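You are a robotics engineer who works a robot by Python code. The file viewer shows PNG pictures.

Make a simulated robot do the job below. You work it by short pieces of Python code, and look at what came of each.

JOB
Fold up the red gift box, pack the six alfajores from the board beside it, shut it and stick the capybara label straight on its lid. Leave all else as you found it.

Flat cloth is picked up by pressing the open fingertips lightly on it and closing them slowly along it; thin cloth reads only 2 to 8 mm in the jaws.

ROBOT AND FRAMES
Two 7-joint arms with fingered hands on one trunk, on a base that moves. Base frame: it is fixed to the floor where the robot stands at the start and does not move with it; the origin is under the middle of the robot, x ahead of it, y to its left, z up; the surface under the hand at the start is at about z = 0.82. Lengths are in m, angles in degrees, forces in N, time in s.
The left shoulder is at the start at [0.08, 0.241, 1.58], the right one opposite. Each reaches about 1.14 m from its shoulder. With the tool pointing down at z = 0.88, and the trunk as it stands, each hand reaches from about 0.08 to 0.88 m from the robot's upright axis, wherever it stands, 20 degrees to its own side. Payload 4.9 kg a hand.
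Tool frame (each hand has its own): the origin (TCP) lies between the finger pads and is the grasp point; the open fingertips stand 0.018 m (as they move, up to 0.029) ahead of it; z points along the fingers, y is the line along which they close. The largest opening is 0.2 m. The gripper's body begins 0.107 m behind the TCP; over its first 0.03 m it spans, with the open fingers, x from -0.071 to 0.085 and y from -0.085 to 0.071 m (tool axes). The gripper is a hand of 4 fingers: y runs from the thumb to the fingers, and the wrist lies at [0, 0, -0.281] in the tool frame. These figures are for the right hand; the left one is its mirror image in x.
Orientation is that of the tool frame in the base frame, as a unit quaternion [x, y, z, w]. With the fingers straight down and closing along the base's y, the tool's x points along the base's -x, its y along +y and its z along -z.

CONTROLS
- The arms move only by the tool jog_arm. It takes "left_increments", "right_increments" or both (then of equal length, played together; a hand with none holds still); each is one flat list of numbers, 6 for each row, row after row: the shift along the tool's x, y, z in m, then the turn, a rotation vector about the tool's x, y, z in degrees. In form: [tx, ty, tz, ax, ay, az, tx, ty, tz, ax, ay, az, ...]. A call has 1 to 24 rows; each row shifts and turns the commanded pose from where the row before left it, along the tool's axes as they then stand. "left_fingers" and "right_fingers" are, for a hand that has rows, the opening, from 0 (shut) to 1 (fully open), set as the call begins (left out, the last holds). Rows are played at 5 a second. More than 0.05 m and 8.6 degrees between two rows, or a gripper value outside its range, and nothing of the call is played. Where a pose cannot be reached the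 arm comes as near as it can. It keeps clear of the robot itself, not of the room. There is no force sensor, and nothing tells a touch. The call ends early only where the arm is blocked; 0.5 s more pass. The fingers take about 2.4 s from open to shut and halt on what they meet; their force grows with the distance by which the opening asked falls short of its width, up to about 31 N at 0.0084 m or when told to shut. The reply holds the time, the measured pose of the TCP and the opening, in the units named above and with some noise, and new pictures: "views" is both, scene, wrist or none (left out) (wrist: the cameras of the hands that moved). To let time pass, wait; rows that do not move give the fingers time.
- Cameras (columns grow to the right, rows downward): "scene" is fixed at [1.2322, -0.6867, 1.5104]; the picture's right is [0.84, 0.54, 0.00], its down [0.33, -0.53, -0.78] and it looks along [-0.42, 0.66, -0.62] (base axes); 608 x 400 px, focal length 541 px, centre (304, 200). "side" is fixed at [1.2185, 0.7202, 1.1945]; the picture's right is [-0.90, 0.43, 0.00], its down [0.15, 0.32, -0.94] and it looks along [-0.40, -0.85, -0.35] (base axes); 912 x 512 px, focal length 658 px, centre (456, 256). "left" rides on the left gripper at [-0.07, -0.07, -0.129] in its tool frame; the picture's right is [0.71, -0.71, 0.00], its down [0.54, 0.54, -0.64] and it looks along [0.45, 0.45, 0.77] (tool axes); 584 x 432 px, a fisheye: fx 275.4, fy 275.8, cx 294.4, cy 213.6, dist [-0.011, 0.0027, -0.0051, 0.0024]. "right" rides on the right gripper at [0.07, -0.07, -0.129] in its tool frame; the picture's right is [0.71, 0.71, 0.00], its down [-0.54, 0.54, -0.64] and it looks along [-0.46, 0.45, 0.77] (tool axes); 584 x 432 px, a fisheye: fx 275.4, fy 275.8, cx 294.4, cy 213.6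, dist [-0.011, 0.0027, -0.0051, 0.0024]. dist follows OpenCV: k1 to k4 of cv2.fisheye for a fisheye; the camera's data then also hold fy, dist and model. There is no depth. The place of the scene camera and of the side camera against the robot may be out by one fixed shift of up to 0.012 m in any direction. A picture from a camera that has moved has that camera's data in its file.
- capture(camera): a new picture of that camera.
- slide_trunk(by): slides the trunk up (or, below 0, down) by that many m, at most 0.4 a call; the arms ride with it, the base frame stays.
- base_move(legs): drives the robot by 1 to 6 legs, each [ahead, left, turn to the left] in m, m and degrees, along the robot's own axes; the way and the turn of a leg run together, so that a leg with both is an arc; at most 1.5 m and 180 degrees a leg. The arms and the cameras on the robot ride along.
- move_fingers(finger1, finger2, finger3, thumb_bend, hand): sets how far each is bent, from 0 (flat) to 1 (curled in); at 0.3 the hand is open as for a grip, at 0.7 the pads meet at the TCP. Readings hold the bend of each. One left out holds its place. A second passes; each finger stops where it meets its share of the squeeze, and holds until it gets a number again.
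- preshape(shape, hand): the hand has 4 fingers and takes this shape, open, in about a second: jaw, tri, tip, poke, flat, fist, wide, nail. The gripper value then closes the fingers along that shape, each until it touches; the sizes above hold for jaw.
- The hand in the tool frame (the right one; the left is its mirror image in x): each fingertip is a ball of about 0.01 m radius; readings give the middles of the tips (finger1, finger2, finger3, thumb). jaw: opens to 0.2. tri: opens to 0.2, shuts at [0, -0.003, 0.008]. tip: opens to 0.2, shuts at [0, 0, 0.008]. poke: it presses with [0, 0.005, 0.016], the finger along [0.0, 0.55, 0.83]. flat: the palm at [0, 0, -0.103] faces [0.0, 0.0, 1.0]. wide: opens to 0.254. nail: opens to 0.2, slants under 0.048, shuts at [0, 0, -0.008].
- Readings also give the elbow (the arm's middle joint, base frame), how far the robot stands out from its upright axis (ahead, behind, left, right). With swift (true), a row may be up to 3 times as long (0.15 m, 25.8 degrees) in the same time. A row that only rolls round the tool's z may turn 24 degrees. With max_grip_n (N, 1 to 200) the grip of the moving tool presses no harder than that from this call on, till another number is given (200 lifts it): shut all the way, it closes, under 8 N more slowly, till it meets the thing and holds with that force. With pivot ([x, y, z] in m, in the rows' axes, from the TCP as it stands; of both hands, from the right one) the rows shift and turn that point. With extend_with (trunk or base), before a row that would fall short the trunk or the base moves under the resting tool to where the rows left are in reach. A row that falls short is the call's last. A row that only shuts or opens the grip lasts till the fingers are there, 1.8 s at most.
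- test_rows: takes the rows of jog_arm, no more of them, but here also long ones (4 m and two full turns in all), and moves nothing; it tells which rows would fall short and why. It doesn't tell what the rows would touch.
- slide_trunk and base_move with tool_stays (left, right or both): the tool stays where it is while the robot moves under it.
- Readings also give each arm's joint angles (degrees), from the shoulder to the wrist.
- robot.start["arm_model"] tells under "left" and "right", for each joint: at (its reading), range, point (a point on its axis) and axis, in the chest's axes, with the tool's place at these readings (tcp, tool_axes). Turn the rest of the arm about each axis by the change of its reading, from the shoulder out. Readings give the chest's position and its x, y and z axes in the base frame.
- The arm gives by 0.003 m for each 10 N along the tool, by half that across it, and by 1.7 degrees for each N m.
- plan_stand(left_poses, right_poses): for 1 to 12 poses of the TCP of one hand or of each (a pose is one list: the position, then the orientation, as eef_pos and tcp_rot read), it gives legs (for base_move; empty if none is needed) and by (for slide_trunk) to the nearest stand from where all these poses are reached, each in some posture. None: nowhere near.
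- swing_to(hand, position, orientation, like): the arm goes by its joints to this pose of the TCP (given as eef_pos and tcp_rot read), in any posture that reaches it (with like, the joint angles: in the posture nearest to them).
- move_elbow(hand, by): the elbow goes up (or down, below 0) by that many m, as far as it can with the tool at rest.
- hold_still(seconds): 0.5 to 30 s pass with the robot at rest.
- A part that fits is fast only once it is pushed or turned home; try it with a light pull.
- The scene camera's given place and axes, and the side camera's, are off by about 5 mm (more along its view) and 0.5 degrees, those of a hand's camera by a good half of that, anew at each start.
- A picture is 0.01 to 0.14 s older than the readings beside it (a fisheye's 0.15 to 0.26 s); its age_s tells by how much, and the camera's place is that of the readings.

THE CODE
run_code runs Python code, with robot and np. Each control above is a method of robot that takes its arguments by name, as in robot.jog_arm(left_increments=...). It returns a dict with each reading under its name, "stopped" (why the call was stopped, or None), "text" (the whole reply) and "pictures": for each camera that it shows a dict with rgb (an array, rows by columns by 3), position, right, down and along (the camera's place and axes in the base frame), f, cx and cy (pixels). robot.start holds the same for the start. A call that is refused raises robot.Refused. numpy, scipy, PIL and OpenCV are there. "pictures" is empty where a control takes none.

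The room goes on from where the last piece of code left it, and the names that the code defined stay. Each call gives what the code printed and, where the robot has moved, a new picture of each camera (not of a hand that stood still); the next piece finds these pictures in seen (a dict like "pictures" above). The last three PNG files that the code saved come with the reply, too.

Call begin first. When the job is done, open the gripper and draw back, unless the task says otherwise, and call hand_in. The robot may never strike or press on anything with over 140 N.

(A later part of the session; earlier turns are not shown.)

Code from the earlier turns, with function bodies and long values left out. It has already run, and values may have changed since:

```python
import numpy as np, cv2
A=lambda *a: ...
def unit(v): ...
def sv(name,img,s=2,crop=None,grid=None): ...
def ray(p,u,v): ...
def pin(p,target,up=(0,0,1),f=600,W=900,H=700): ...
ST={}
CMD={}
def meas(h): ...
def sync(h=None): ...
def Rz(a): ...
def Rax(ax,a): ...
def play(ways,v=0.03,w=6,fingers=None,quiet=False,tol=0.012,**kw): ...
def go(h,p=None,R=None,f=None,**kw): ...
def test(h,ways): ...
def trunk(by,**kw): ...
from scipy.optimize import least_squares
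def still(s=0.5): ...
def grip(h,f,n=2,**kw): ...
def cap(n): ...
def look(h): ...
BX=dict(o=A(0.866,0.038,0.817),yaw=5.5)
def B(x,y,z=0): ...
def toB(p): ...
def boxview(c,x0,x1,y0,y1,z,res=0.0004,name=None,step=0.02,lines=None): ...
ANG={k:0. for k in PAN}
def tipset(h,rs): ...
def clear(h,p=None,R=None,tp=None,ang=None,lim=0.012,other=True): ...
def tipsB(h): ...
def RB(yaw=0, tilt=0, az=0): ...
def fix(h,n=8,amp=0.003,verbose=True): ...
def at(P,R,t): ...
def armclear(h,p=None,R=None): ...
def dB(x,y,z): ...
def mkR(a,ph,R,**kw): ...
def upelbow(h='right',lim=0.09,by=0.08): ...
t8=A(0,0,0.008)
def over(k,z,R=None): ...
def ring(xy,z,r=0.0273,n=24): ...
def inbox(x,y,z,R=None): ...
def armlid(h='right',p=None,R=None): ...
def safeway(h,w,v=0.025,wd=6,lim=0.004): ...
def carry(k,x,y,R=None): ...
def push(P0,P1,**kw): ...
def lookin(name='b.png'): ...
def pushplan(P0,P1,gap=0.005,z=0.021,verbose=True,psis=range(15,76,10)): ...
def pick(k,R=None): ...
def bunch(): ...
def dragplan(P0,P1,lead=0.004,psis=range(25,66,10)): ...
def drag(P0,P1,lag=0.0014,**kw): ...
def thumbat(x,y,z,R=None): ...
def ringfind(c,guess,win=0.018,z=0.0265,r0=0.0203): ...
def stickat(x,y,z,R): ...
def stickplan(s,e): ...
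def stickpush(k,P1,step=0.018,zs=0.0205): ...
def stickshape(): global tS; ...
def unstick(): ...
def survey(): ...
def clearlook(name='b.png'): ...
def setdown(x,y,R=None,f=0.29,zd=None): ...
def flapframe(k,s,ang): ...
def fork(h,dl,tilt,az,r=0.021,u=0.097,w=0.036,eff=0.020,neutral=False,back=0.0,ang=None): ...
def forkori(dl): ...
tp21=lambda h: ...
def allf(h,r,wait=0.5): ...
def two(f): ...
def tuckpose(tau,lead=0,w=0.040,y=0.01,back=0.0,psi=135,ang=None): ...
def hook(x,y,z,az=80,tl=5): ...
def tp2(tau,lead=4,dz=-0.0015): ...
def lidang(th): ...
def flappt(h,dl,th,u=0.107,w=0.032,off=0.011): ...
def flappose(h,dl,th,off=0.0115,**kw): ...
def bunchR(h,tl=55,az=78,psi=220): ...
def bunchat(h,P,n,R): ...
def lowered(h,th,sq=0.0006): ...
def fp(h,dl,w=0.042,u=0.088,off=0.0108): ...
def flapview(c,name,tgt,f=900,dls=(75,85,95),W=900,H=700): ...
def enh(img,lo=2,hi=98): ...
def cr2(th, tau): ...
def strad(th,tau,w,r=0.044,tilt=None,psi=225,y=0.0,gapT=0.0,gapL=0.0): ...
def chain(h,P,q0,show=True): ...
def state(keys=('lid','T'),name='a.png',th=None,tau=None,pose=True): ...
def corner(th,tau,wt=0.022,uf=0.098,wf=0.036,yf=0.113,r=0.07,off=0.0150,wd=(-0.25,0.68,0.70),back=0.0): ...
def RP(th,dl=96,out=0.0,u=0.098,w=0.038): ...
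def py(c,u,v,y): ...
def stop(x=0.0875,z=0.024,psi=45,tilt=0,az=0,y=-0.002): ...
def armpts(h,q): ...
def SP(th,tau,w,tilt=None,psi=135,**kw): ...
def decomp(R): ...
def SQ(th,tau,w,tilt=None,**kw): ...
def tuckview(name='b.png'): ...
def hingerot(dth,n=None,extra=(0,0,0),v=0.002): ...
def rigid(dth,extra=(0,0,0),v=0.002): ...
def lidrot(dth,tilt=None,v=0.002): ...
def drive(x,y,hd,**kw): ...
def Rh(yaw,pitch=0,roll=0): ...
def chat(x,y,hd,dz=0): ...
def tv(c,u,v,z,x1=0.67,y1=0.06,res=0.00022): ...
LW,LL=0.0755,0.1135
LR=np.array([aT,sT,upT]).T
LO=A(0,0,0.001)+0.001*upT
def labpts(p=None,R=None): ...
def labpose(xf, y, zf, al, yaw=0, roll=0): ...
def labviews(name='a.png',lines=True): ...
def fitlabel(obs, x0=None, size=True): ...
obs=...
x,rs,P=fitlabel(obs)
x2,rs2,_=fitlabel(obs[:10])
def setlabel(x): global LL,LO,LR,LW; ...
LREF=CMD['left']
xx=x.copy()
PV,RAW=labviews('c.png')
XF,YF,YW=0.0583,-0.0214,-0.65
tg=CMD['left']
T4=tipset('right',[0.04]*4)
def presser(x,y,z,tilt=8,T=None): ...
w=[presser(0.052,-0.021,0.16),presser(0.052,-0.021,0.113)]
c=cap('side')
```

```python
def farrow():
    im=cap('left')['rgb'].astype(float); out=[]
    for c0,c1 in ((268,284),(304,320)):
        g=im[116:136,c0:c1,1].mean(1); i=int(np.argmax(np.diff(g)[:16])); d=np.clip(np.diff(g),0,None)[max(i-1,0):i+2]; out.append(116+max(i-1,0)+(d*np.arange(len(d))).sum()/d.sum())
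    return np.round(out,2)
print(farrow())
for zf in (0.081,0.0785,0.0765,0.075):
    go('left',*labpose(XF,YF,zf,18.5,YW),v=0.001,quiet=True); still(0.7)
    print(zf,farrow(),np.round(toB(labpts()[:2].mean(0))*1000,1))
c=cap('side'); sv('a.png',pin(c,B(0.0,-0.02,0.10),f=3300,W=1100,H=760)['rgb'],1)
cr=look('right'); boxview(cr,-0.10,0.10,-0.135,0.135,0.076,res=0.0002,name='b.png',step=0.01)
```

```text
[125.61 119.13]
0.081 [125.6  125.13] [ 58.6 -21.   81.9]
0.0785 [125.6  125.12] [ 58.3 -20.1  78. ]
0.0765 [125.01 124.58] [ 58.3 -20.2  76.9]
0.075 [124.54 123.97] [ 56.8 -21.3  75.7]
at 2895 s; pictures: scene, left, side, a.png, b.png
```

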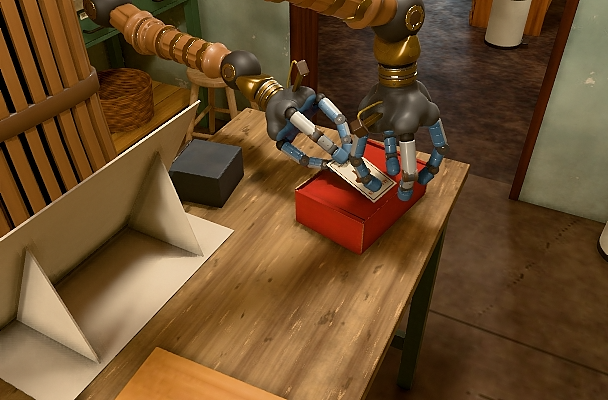

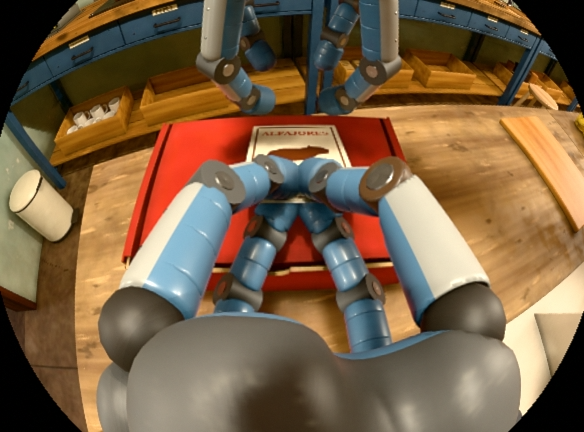

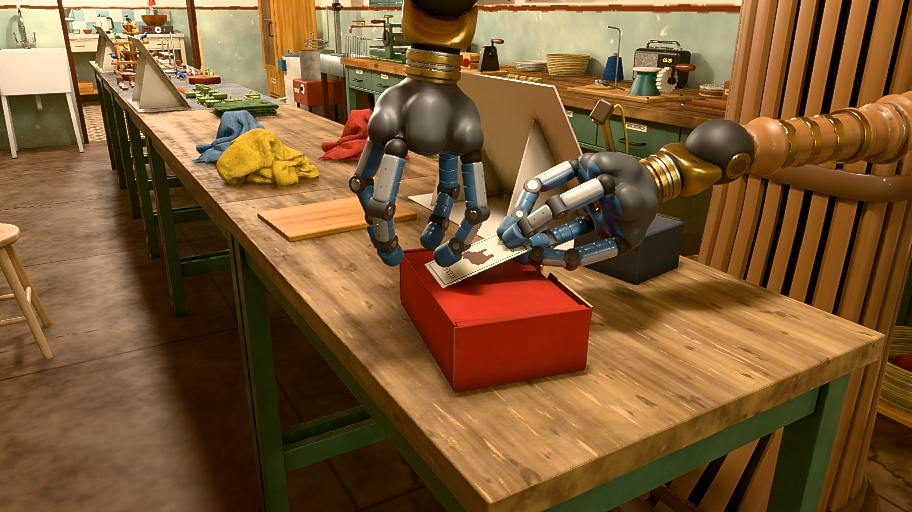

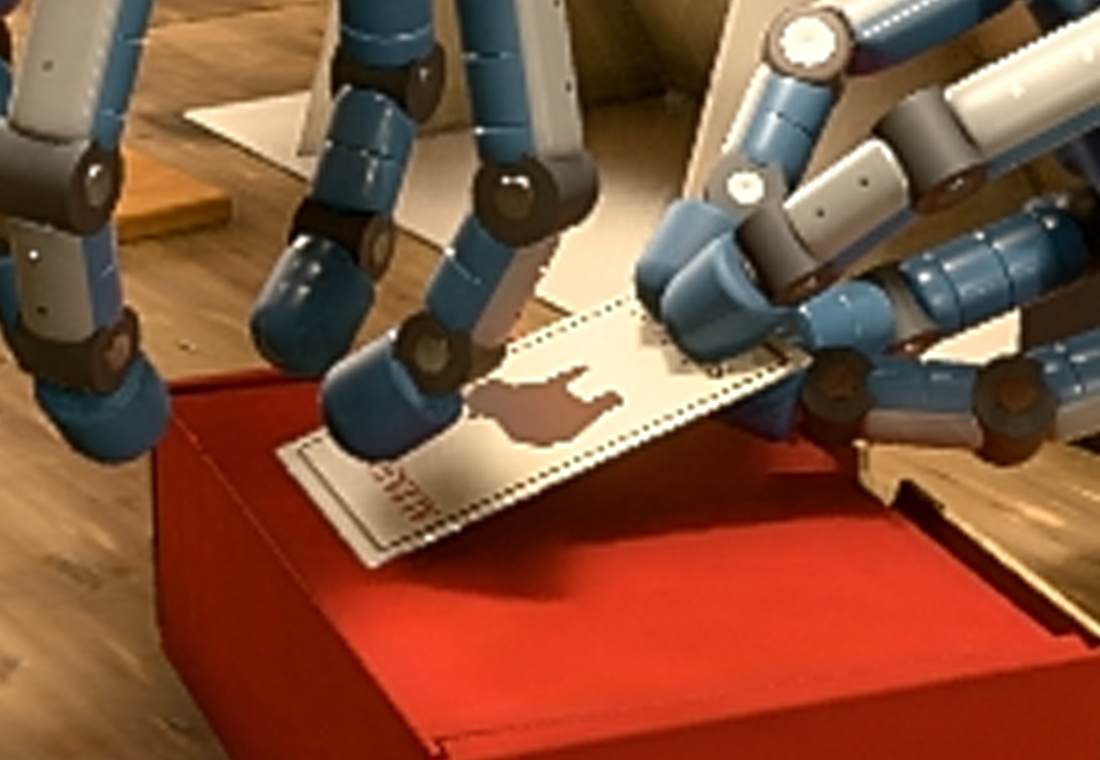

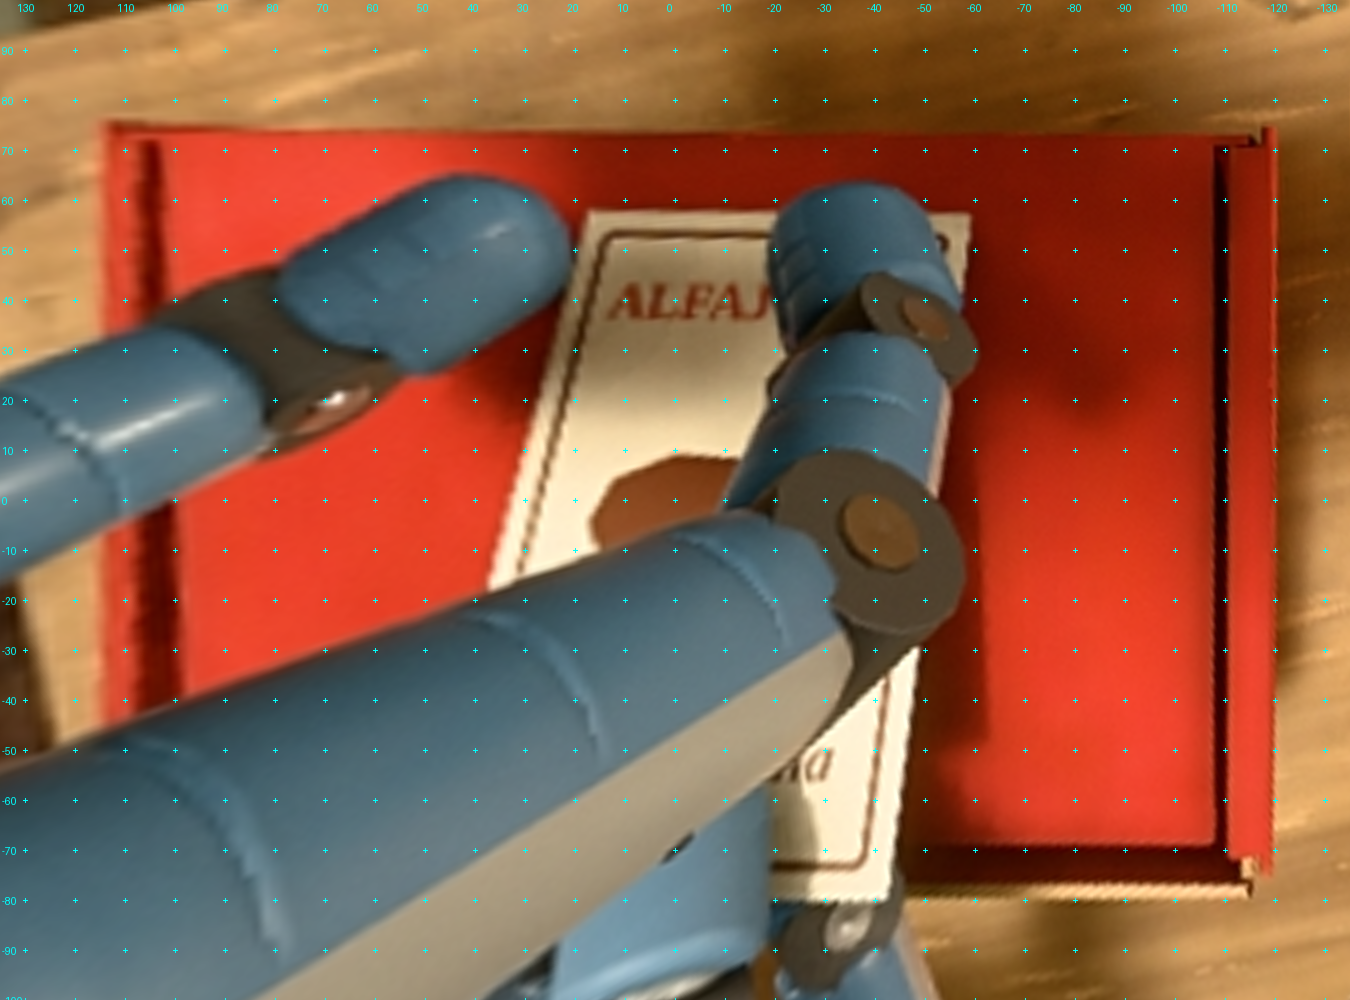

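```python
def meanpose(h,n=3):
    ps=[];ts=[]
    for i in range(n): still(0.5); ps.append(meas(h)[0]); ts.append(tipsB(h))
    return np.mean(ps,0),np.mean(ts,0)
go('right',*presser(0.0525,-0.021,0.099),v=0.003,quiet=True)
for z in (0.096,0.0945,0.093,0.0915,0.090):
    go('right',*presser(0.0525,-0.021,z),v=0.001,quiet=True); p,T=meanpose('right')
    print(z,'lag',np.round((p-CMD['right'][0])*1000,1),'tips',np.round(T[:2],1).tolist(),np.round(A(ST['right_fingertips'])[:2]*1000,1).tolist(),farrow())
c=cap('side'); sv('a.png',pin(c,B(0.0,-0.02,0.10),f=3300,W=1100,H=760)['rgb'],1)
cr=look('right'); boxview(cr,-0.10,0.10,-0.135,0.135,0.076,res=0.0002,name='b.png',step=0.01)
```

```text
0.096 lag [0.1 0.4 1.1] tips [[52.7, -48.9, 96.6], [53.4, 6.8, 97.2]] [[39.7, -0.3, 8.6], [0.3, 39.0, 8.1]] [127.2  123.64]
0.0945 lag [ 0.4 -0.4 -0.1] tips [[53.1, -49.7, 94.0], [53.7, 6.0, 94.6]] [[39.7, -0.3, 8.6], [0.3, 39.0, 8.1]] [127.21 123.91]
0.093 lag [-0.2  1.2  1.2] tips [[52.3, -48.1, 93.8], [52.9, 7.5, 94.4]] [[39.7, -0.3, 8.6], [0.3, 39.0, 8.1]] [127.17 123.9 ]
0.0915 lag [-0.1  0.9  1.5] tips [[52.2, -47.2, 93.7], [53.1, 7.3, 93.2]] [[38.9, 0.6, 7.5], [0.3, 39.0, 8.1]] [127.16 123.89]
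0.09 lag [ 0.2 -1.2  1.2] tips [[52.8, -49.3, 91.9], [53.6, 5.2, 91.3]] [[38.9, 0.6, 7.5], [0.3, 39.0, 8.1]] [127.18 123.96]
at 2909 s; pictures: scene, right, side, a.png, b.png
```

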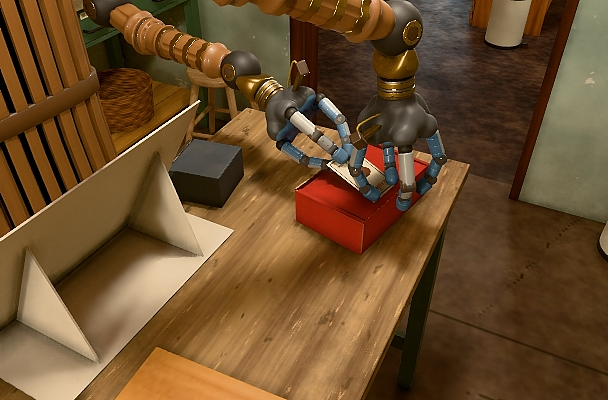

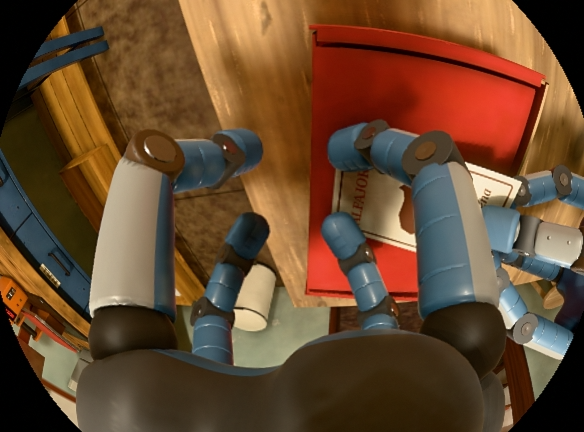

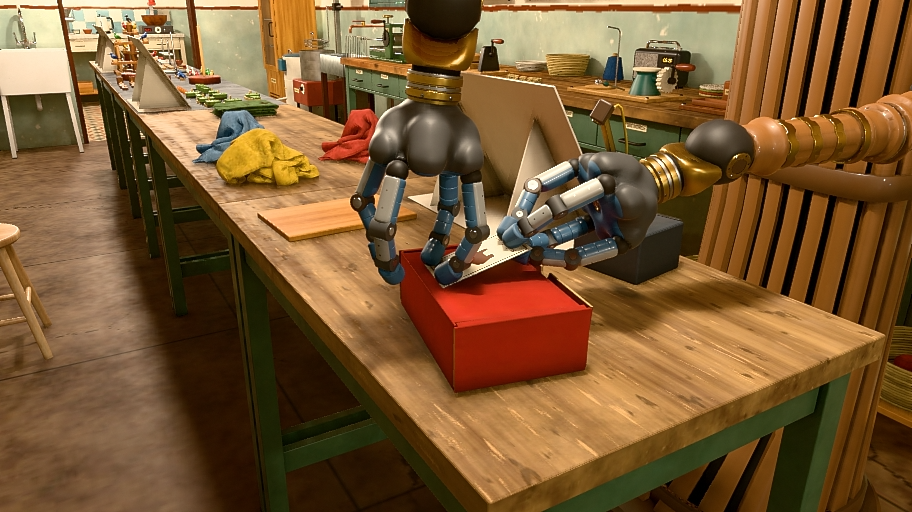

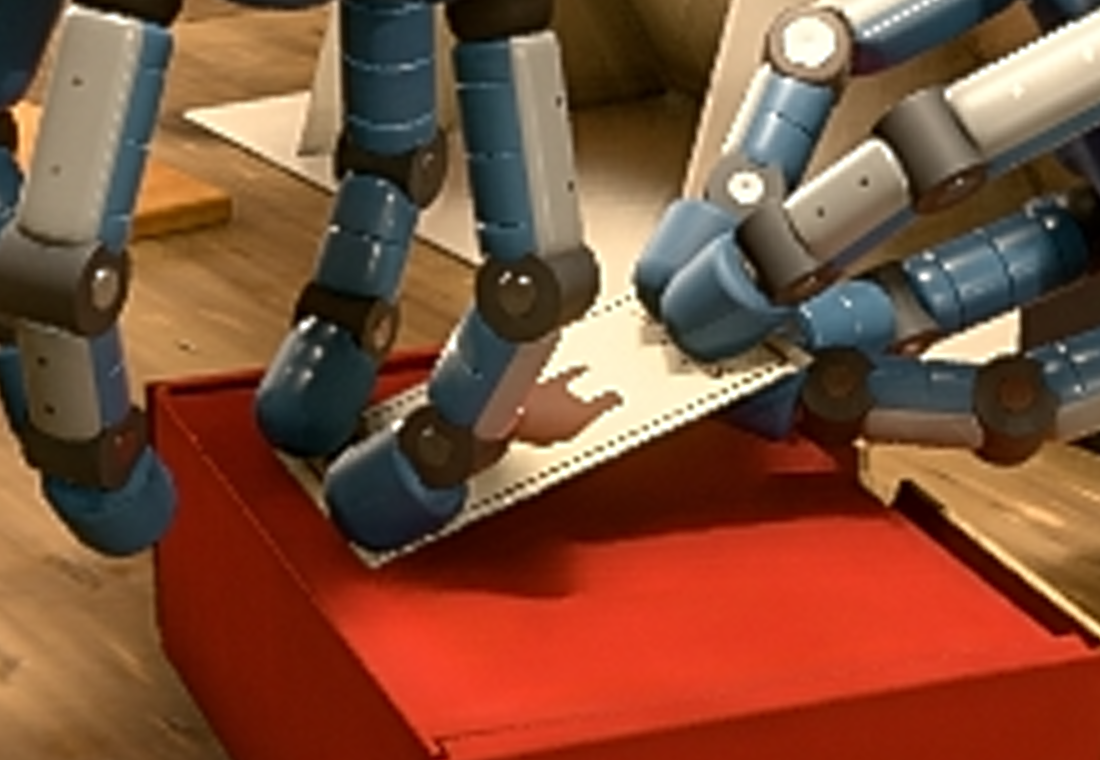

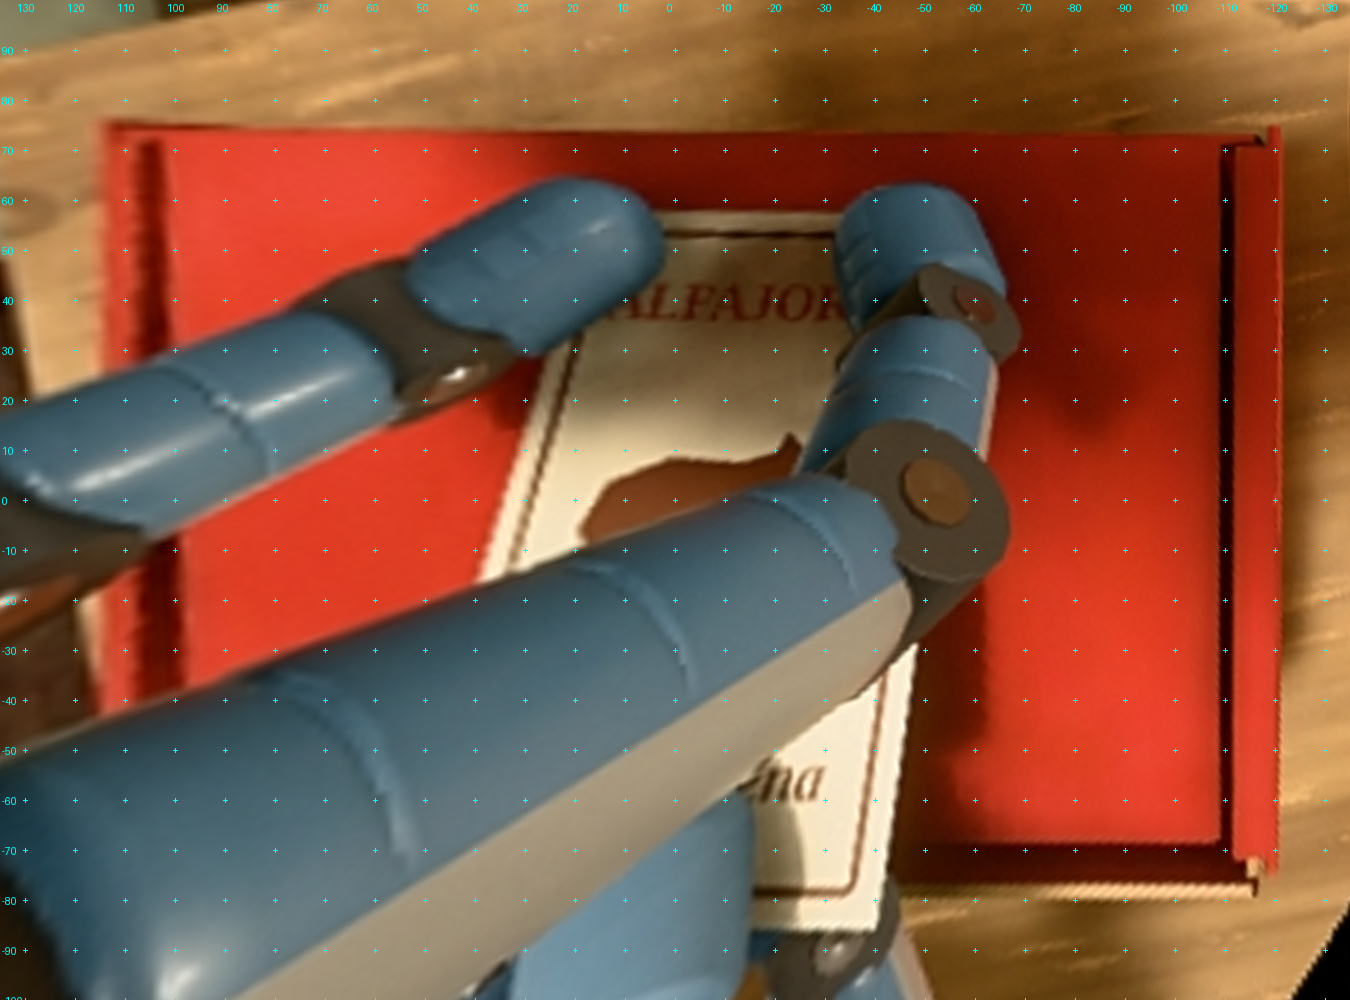

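```python
pl,Rl=CMD['left']; a=Rl@LR[:,0]
play({'left':[(pl,Rl)],'right':[presser(0.0525,-0.021,0.0892)]},v=0.0004,fingers={'left':0.06},quiet=True); still(1.0)
print(np.round(A(ST['right_fingertips'])[:2]*1000,1).tolist(),ST['left_fingertips'])
c=cap('side'); i1=pin(c,B(0.0,-0.02,0.10),f=2700,W=900,H=620)['rgb']
play({'left':[(pl-0.007*a,Rl),(pl-0.007*a+dB(-0.010,0,0),Rl),(pl-0.007*a+dB(-0.022,0,0.002),Rl)],
      'right':[presser(0.0525,-0.021,0.0888),presser(0.0525,-0.021,0.0878),presser(0.0525,-0.021,0.0868)]},v=0.0015); still(1.0)
p,T=meanpose('right'); print('lag',np.round((p-CMD['right'][0])*1000,1),np.round(T[:2],1).tolist(),np.round(A(ST['right_fingertips'])[:2]*1000,1).tolist())
c=cap('side'); sv('a.png',np.hstack([i1,pin(c,B(0.0,-0.02,0.10),f=2700,W=900,H=620)['rgb']]),1)
cr=look('right'); boxview(cr,-0.10,0.10,-0.135,0.135,0.075,res=0.0002,name='b.png',step=0.01)
```

```text
[[39.5, -0.2, 7.3], [0.3, 39.0, 8.1]] [[-0.013, 0.0002, 0.0057], [-0.0013, 0.0119, 0.0073], [0.0136, 0.0001, 0.0077], [0.0004, -0.0146, 0.0072]]
left t 2916.0 p [0.8064 0.0787 0.934 ] err mm [0.3 0.1 0.1] rot 0.3 gap 0.0123 q [-4.1, -24.0, -1.1, 111.6, 15.6, -17.5, 119.0]
right t 2916.0 p [0.9585 0.0551 0.9193] err mm [-1.5 -2.   3.6] rot 0.5 gap 0.0615 q [-6.3, 74.0, -109.4, 50.8, 81.2, -62.4, -63.3]
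lag [-0.6 -0.6  3.8] [[51.5, -50.5, 90.2], [52.3, 6.1, 90.3]] [[40.8, -0.1, 8.2], [0.3, 39.7, 8.6]]
at 2919 s; pictures: scene, left, side, a.png, b.png
```

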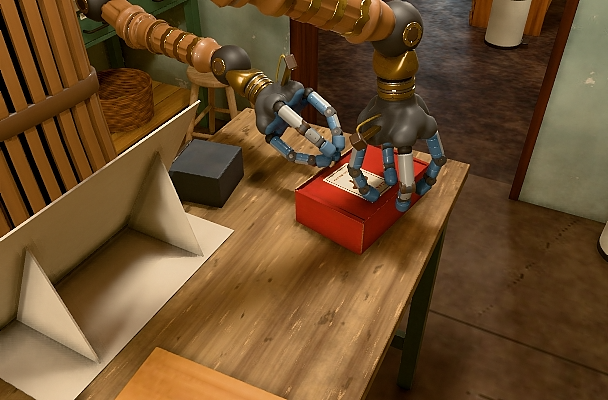

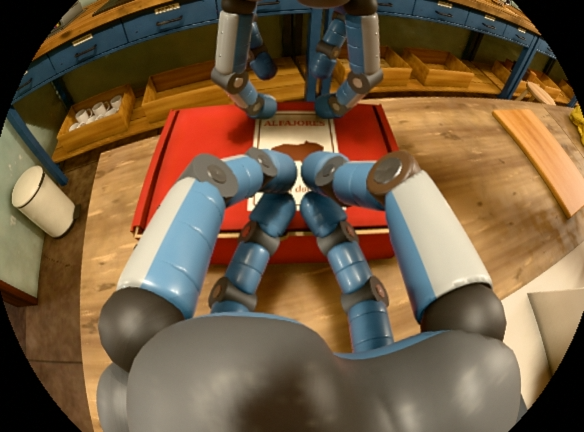

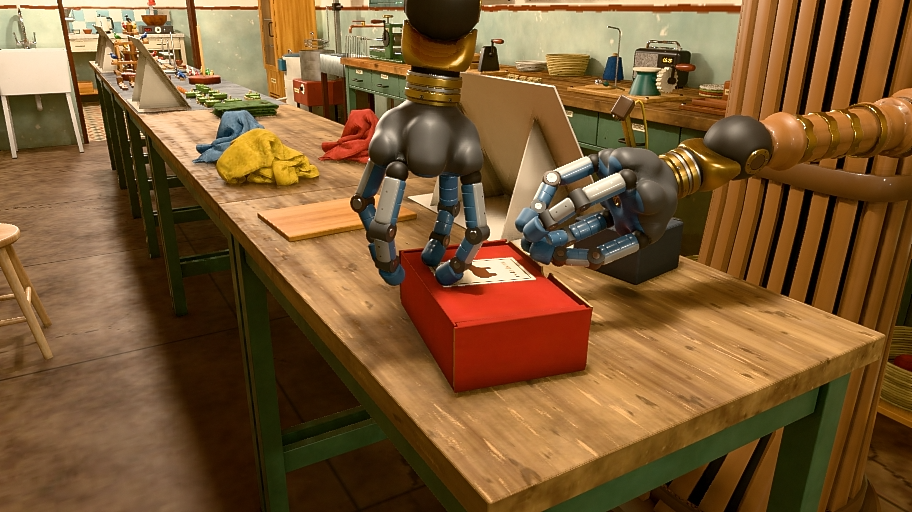

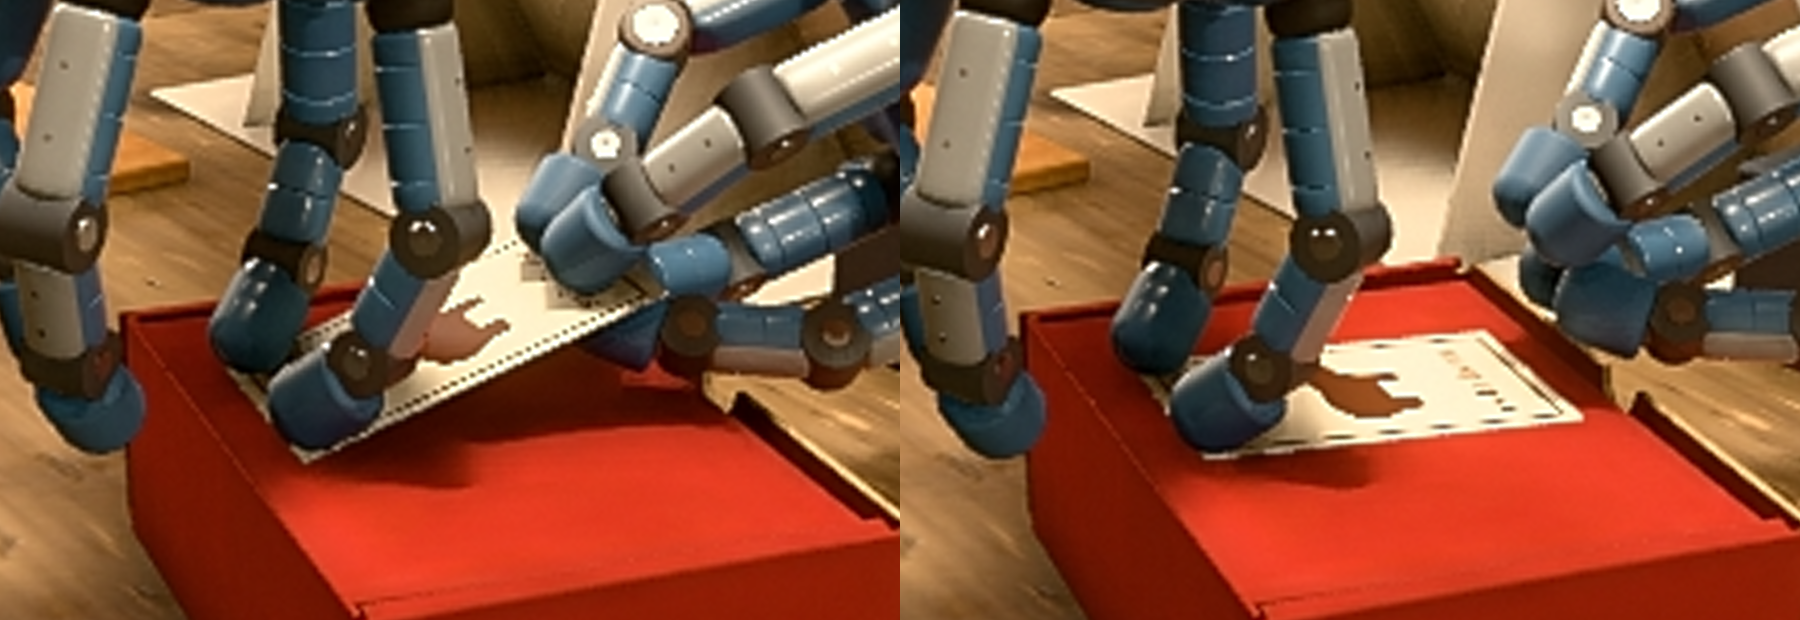

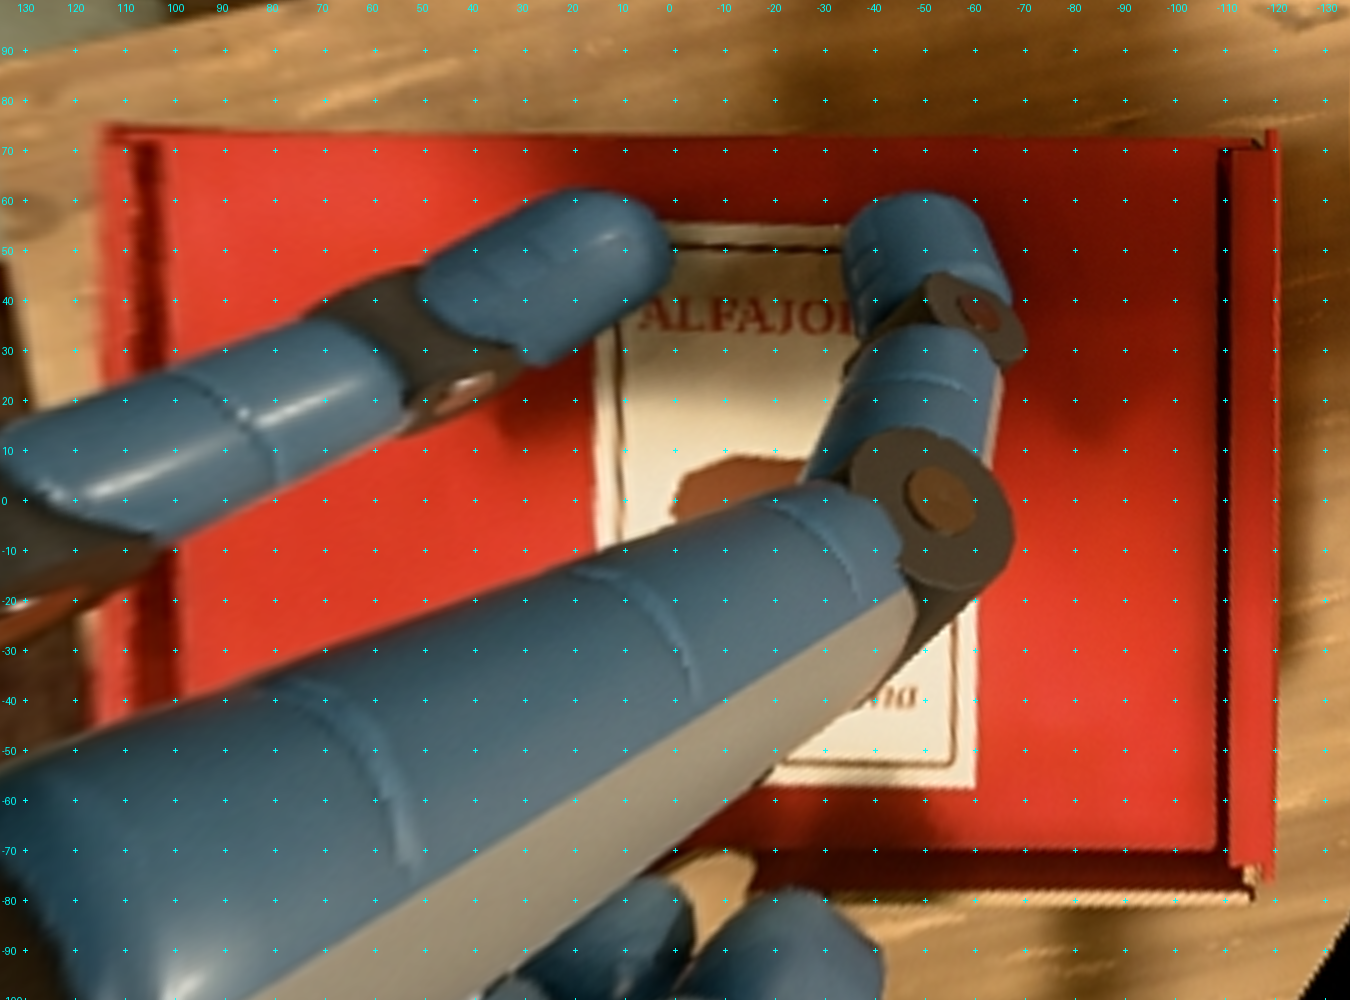

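```python
pl,Rl=CMD['left']
play({'left':[(pl+dB(-0.02,0,0.02),Rl),(pl+dB(-0.06,0.06,0.09),Rl)]},v=0.01,quiet=True)
go('right',*presser(0.0525,-0.021,0.097),v=0.002,quiet=True)
go('right',B(0.02,-0.0,0.20),RB(45,0,0),v=0.015,f=1.0); still(1.5)
cr=look('right'); boxview(cr,-0.10,0.10,-0.135,0.135,0.075,res=0.0002,name='b.png',step=0.01)
c=cap('side'); c2=cap('scene'); sv('a.png',np.hstack([pin(c,B(0.0,-0.02,0.07),f=3000,W=900,H=620)['rgb'],pin(c2,B(0.0,-0.02,0.07),f=3000,W=900,H=620)['rgb']]),1)
```

```text
right t 2926.1 p [0.9044 0.085  1.019 ] err mm [ 0.9 -0.2  2. ] rot 0.2 gap 0.1989 q [-3.5, 81.3, -106.1, 63.0, 89.0, -71.8, -59.5]
at 2928 s; pictures: scene, right, left, side, b.png, a.png
```

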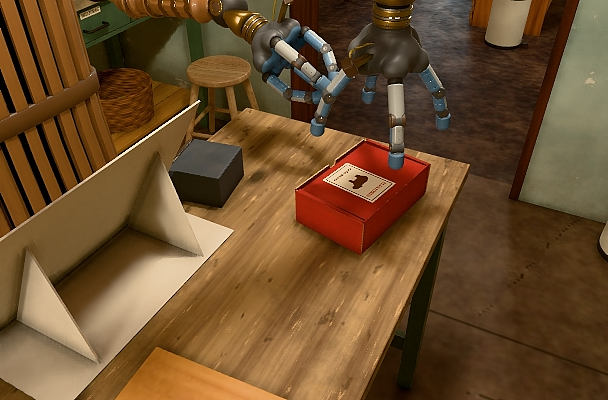

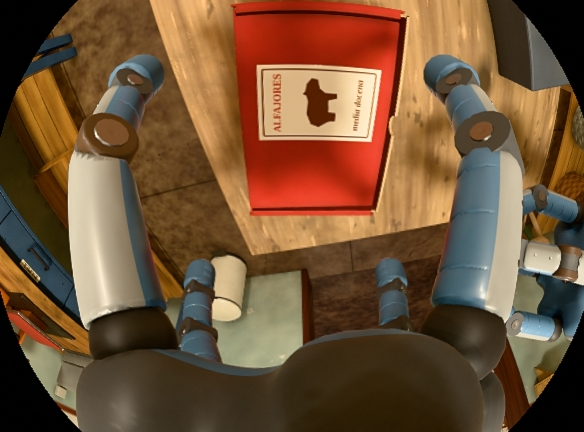

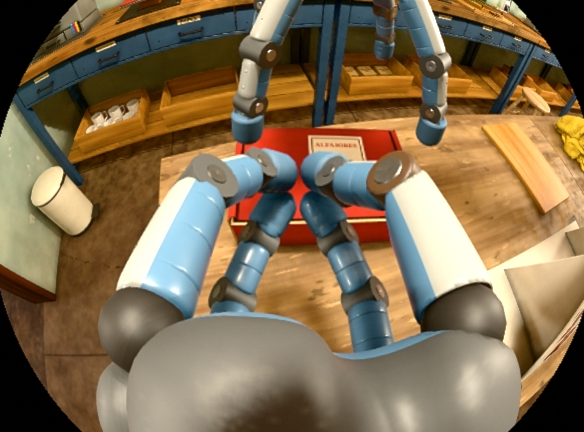

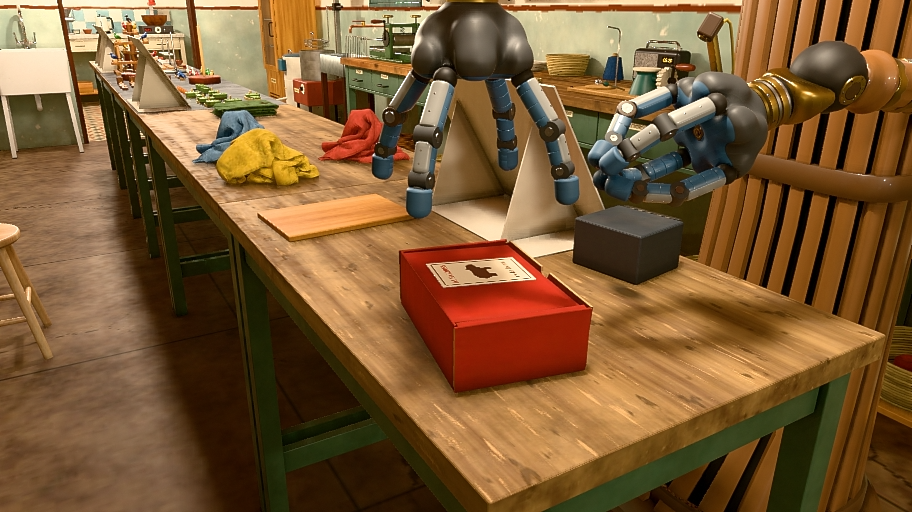

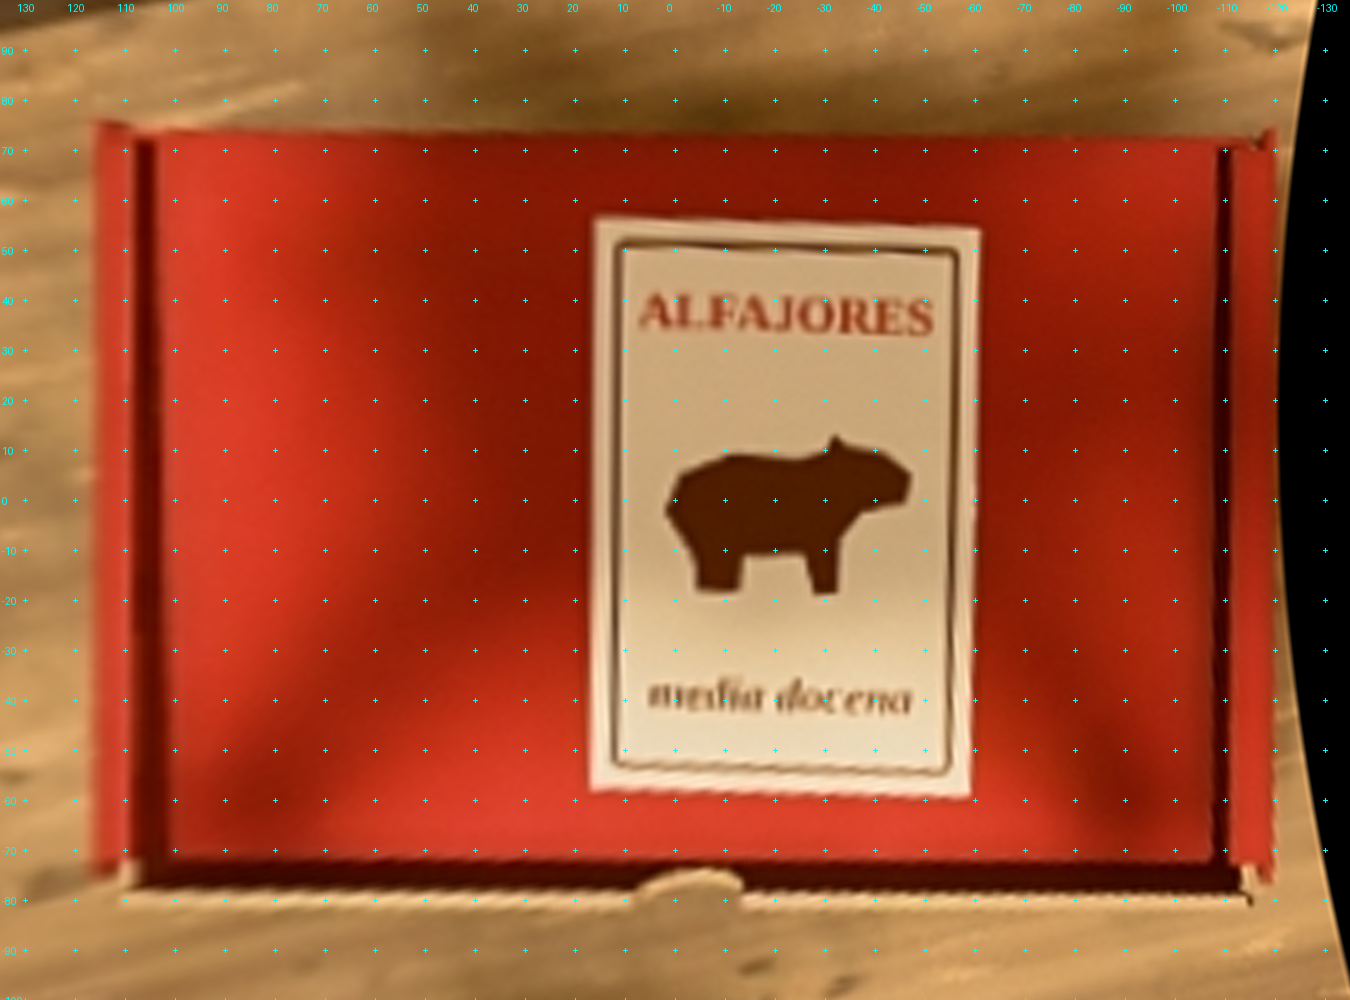

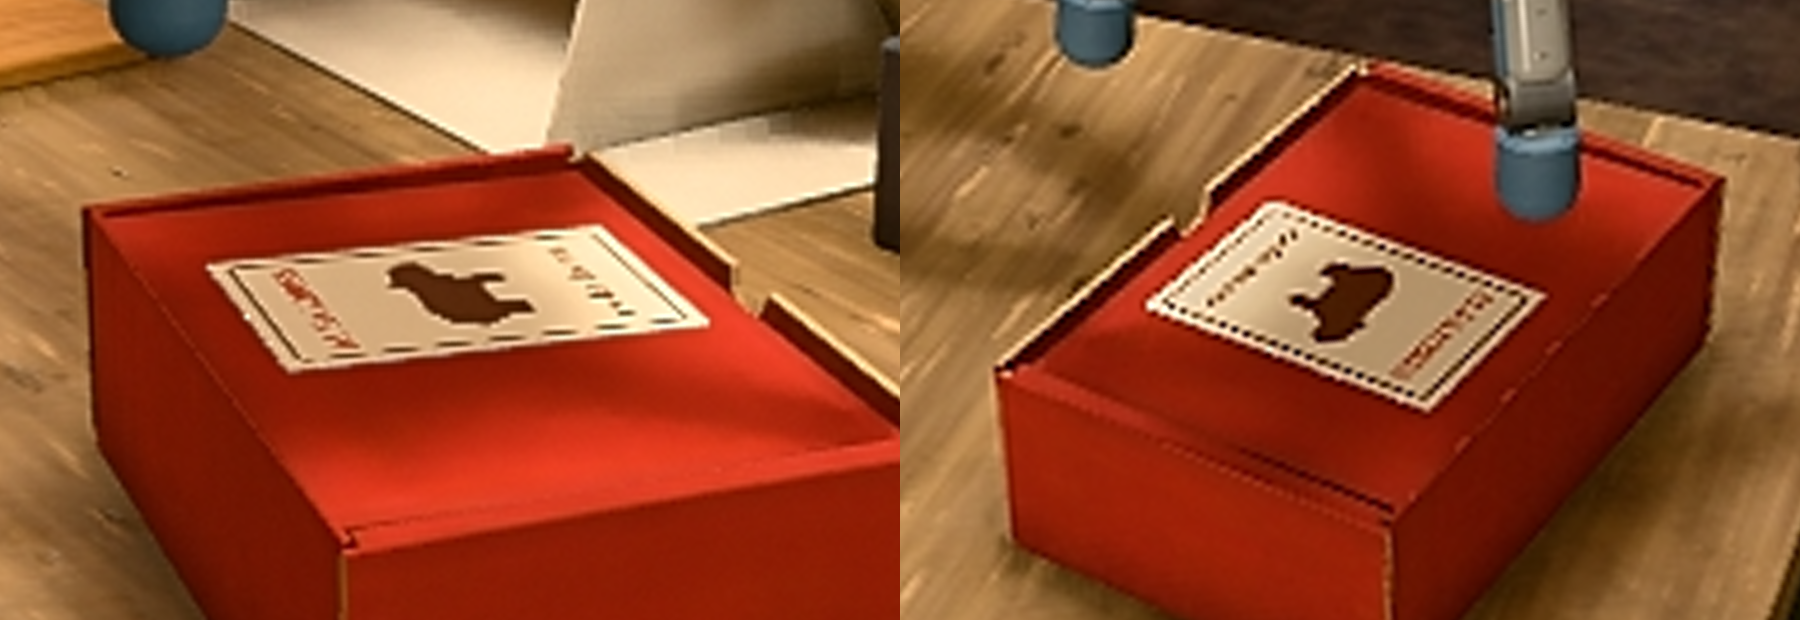

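```python
LAB0=cr
T35=tipset('right',[0.036]*4)
def flat(x,y,z,yaw=0.0,tilt=1.7):
    R=RB(45-0.4+yaw,tilt,180); return at(B(x,y,z),R,t8),R
grip('right',0.26,n=1,max_grip_n=200); still(0.5)
w=[flat(0.02,-0.021,0.13),flat(0.02,-0.021,0.098)]; test('right',w); print(clear('right',*w[-1],T35))
play({'right':w},v=0.012); fix('right')
for z in (0.092,0.090,0.0885,0.087):
    go('right',*flat(0.02,-0.021,z),v=0.001,quiet=True); p,T=meanpose('right',4)
    print(z,'lag',np.round((p-CMD['right'][0])*1000,1),'tips z',np.round(T[:,2],1).tolist())
c=cap('side'); sv('a.png',pin(c,B(0.0,-0.02,0.08),f=3000,W=900,H=620)['rgb'],1)
```

```text
every row is in reach
right fingertips at the last pose, as now bent (base frame): [[0.874, 0.043, 0.915], [0.88, 0.092, 0.915], [0.93, 0.086, 0.917], [0.924, 0.036, 0.917]]
{}
right t 2934.1 p [0.9018 0.0642 0.9245] err mm [ 1.  -0.1  1.5] rot 0.3 gap 0.0514 q [-3.7, 74.4, -109.0, 59.0, 83.7, -65.6, -60.0]
fix right [ 1.6 -0.   0.5] [-0.1  -0.13  0.01] sd [0.4 0.5 0.8] [0.13 0.15 0.14]
0.092 lag [ 0.2 -1.   1.5] tips z [93.0, 92.9, 93.9, 94.4]
0.09 lag [-0.2  1.3  1.3] tips z [90.8, 90.8, 91.8, 92.3]
0.0885 lag [-0.4 -1.6  1.2] tips z [89.2, 89.2, 90.2, 90.7]
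0.087 lag [-2.   1.2  1.4] tips z [87.8, 87.8, 88.9, 89.4]
at 2955 s; pictures: scene, right, side, a.png
```

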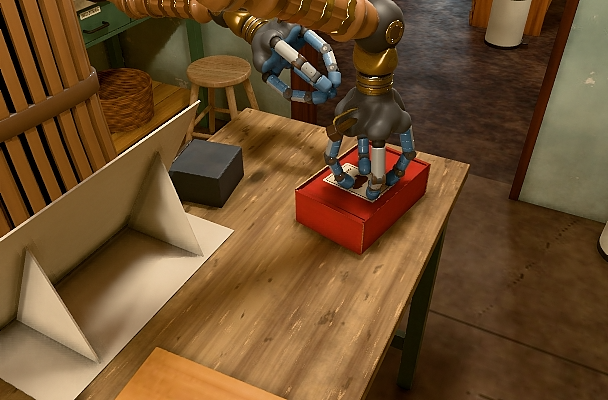

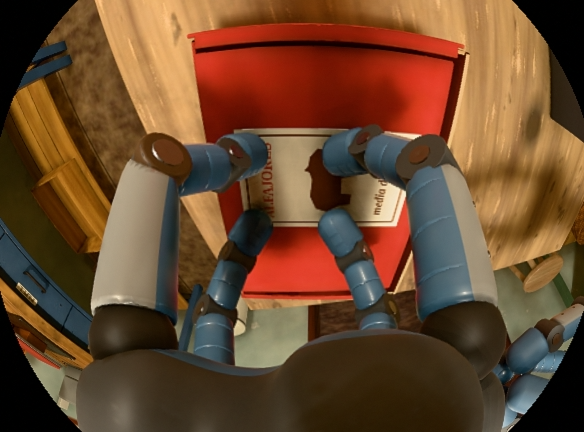

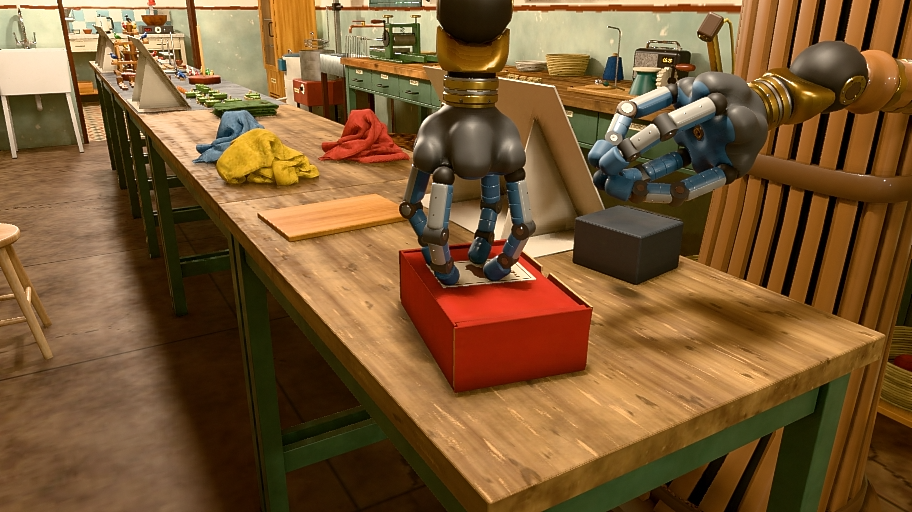

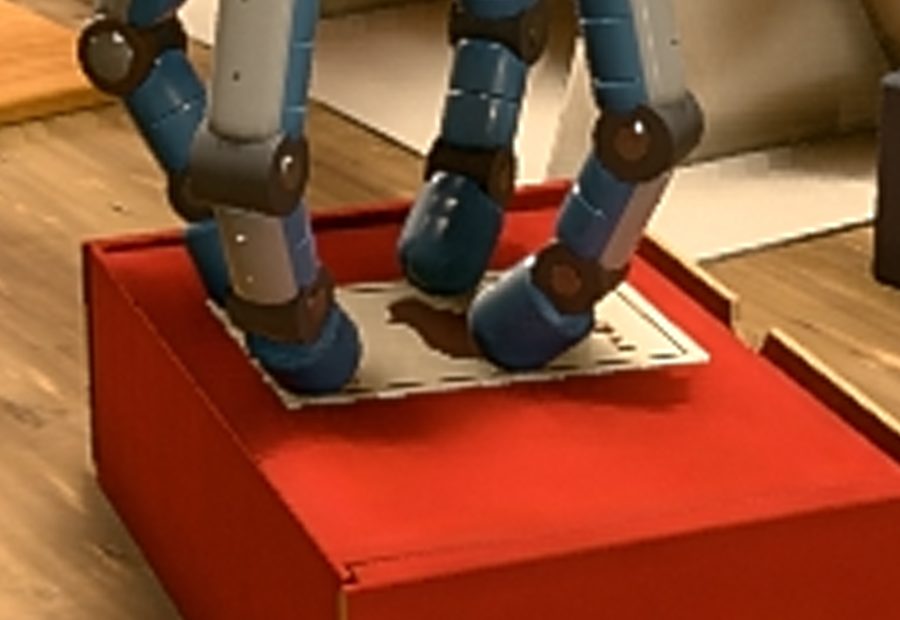

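```python
for z in (0.0858,0.0846):
    go('right',*flat(0.02,-0.021,z),v=0.001,quiet=True); p,T=meanpose('right',4)
    print(z,'lag',np.round((p-CMD['right'][0])*1000,1),'tips z',np.round(T[:,2],1).tolist())
cA=look('right'); sA=cap('side')
p,R=CMD['right']; Cn=B(-0.0014,-0.0217,0.074); Q=Rz(1.3)
go('right',Cn+Q@(p-Cn)+dB(0.002,0,0),Q@R,v=0.0005,w=0.3); still(1.0)
cB=look('right'); sB=cap('side')
im=[np.array(boxview(c,-0.09,0.09,-0.13,0.13,0.074,res=0.0003,step=0.02)) for c in (cA,cB)]
sv('b.png',np.hstack(im),1)
sv('a.png',np.hstack([pin(c,B(0.0,-0.02,0.08),f=3000,W=900,H=620)['rgb'] for c in (sA,sB)]),1)
```

```text
0.0858 lag [-1.5  1.2  2.5] tips z [87.7, 87.9, 89.2, 89.3]
0.0846 lag [-0.4  0.5  4.8] tips z [88.7, 88.2, 90.3, 90.4]
right t 2962.4 p [0.9024 0.0648 0.915 ] err mm [-0.4  0.2  5.4] rot 0.4 gap 0.0534 q [-4.6, 73.9, -109.7, 57.1, 84.6, -64.6, -62.1]
at 2964 s; pictures: scene, side, b.png, a.png
```

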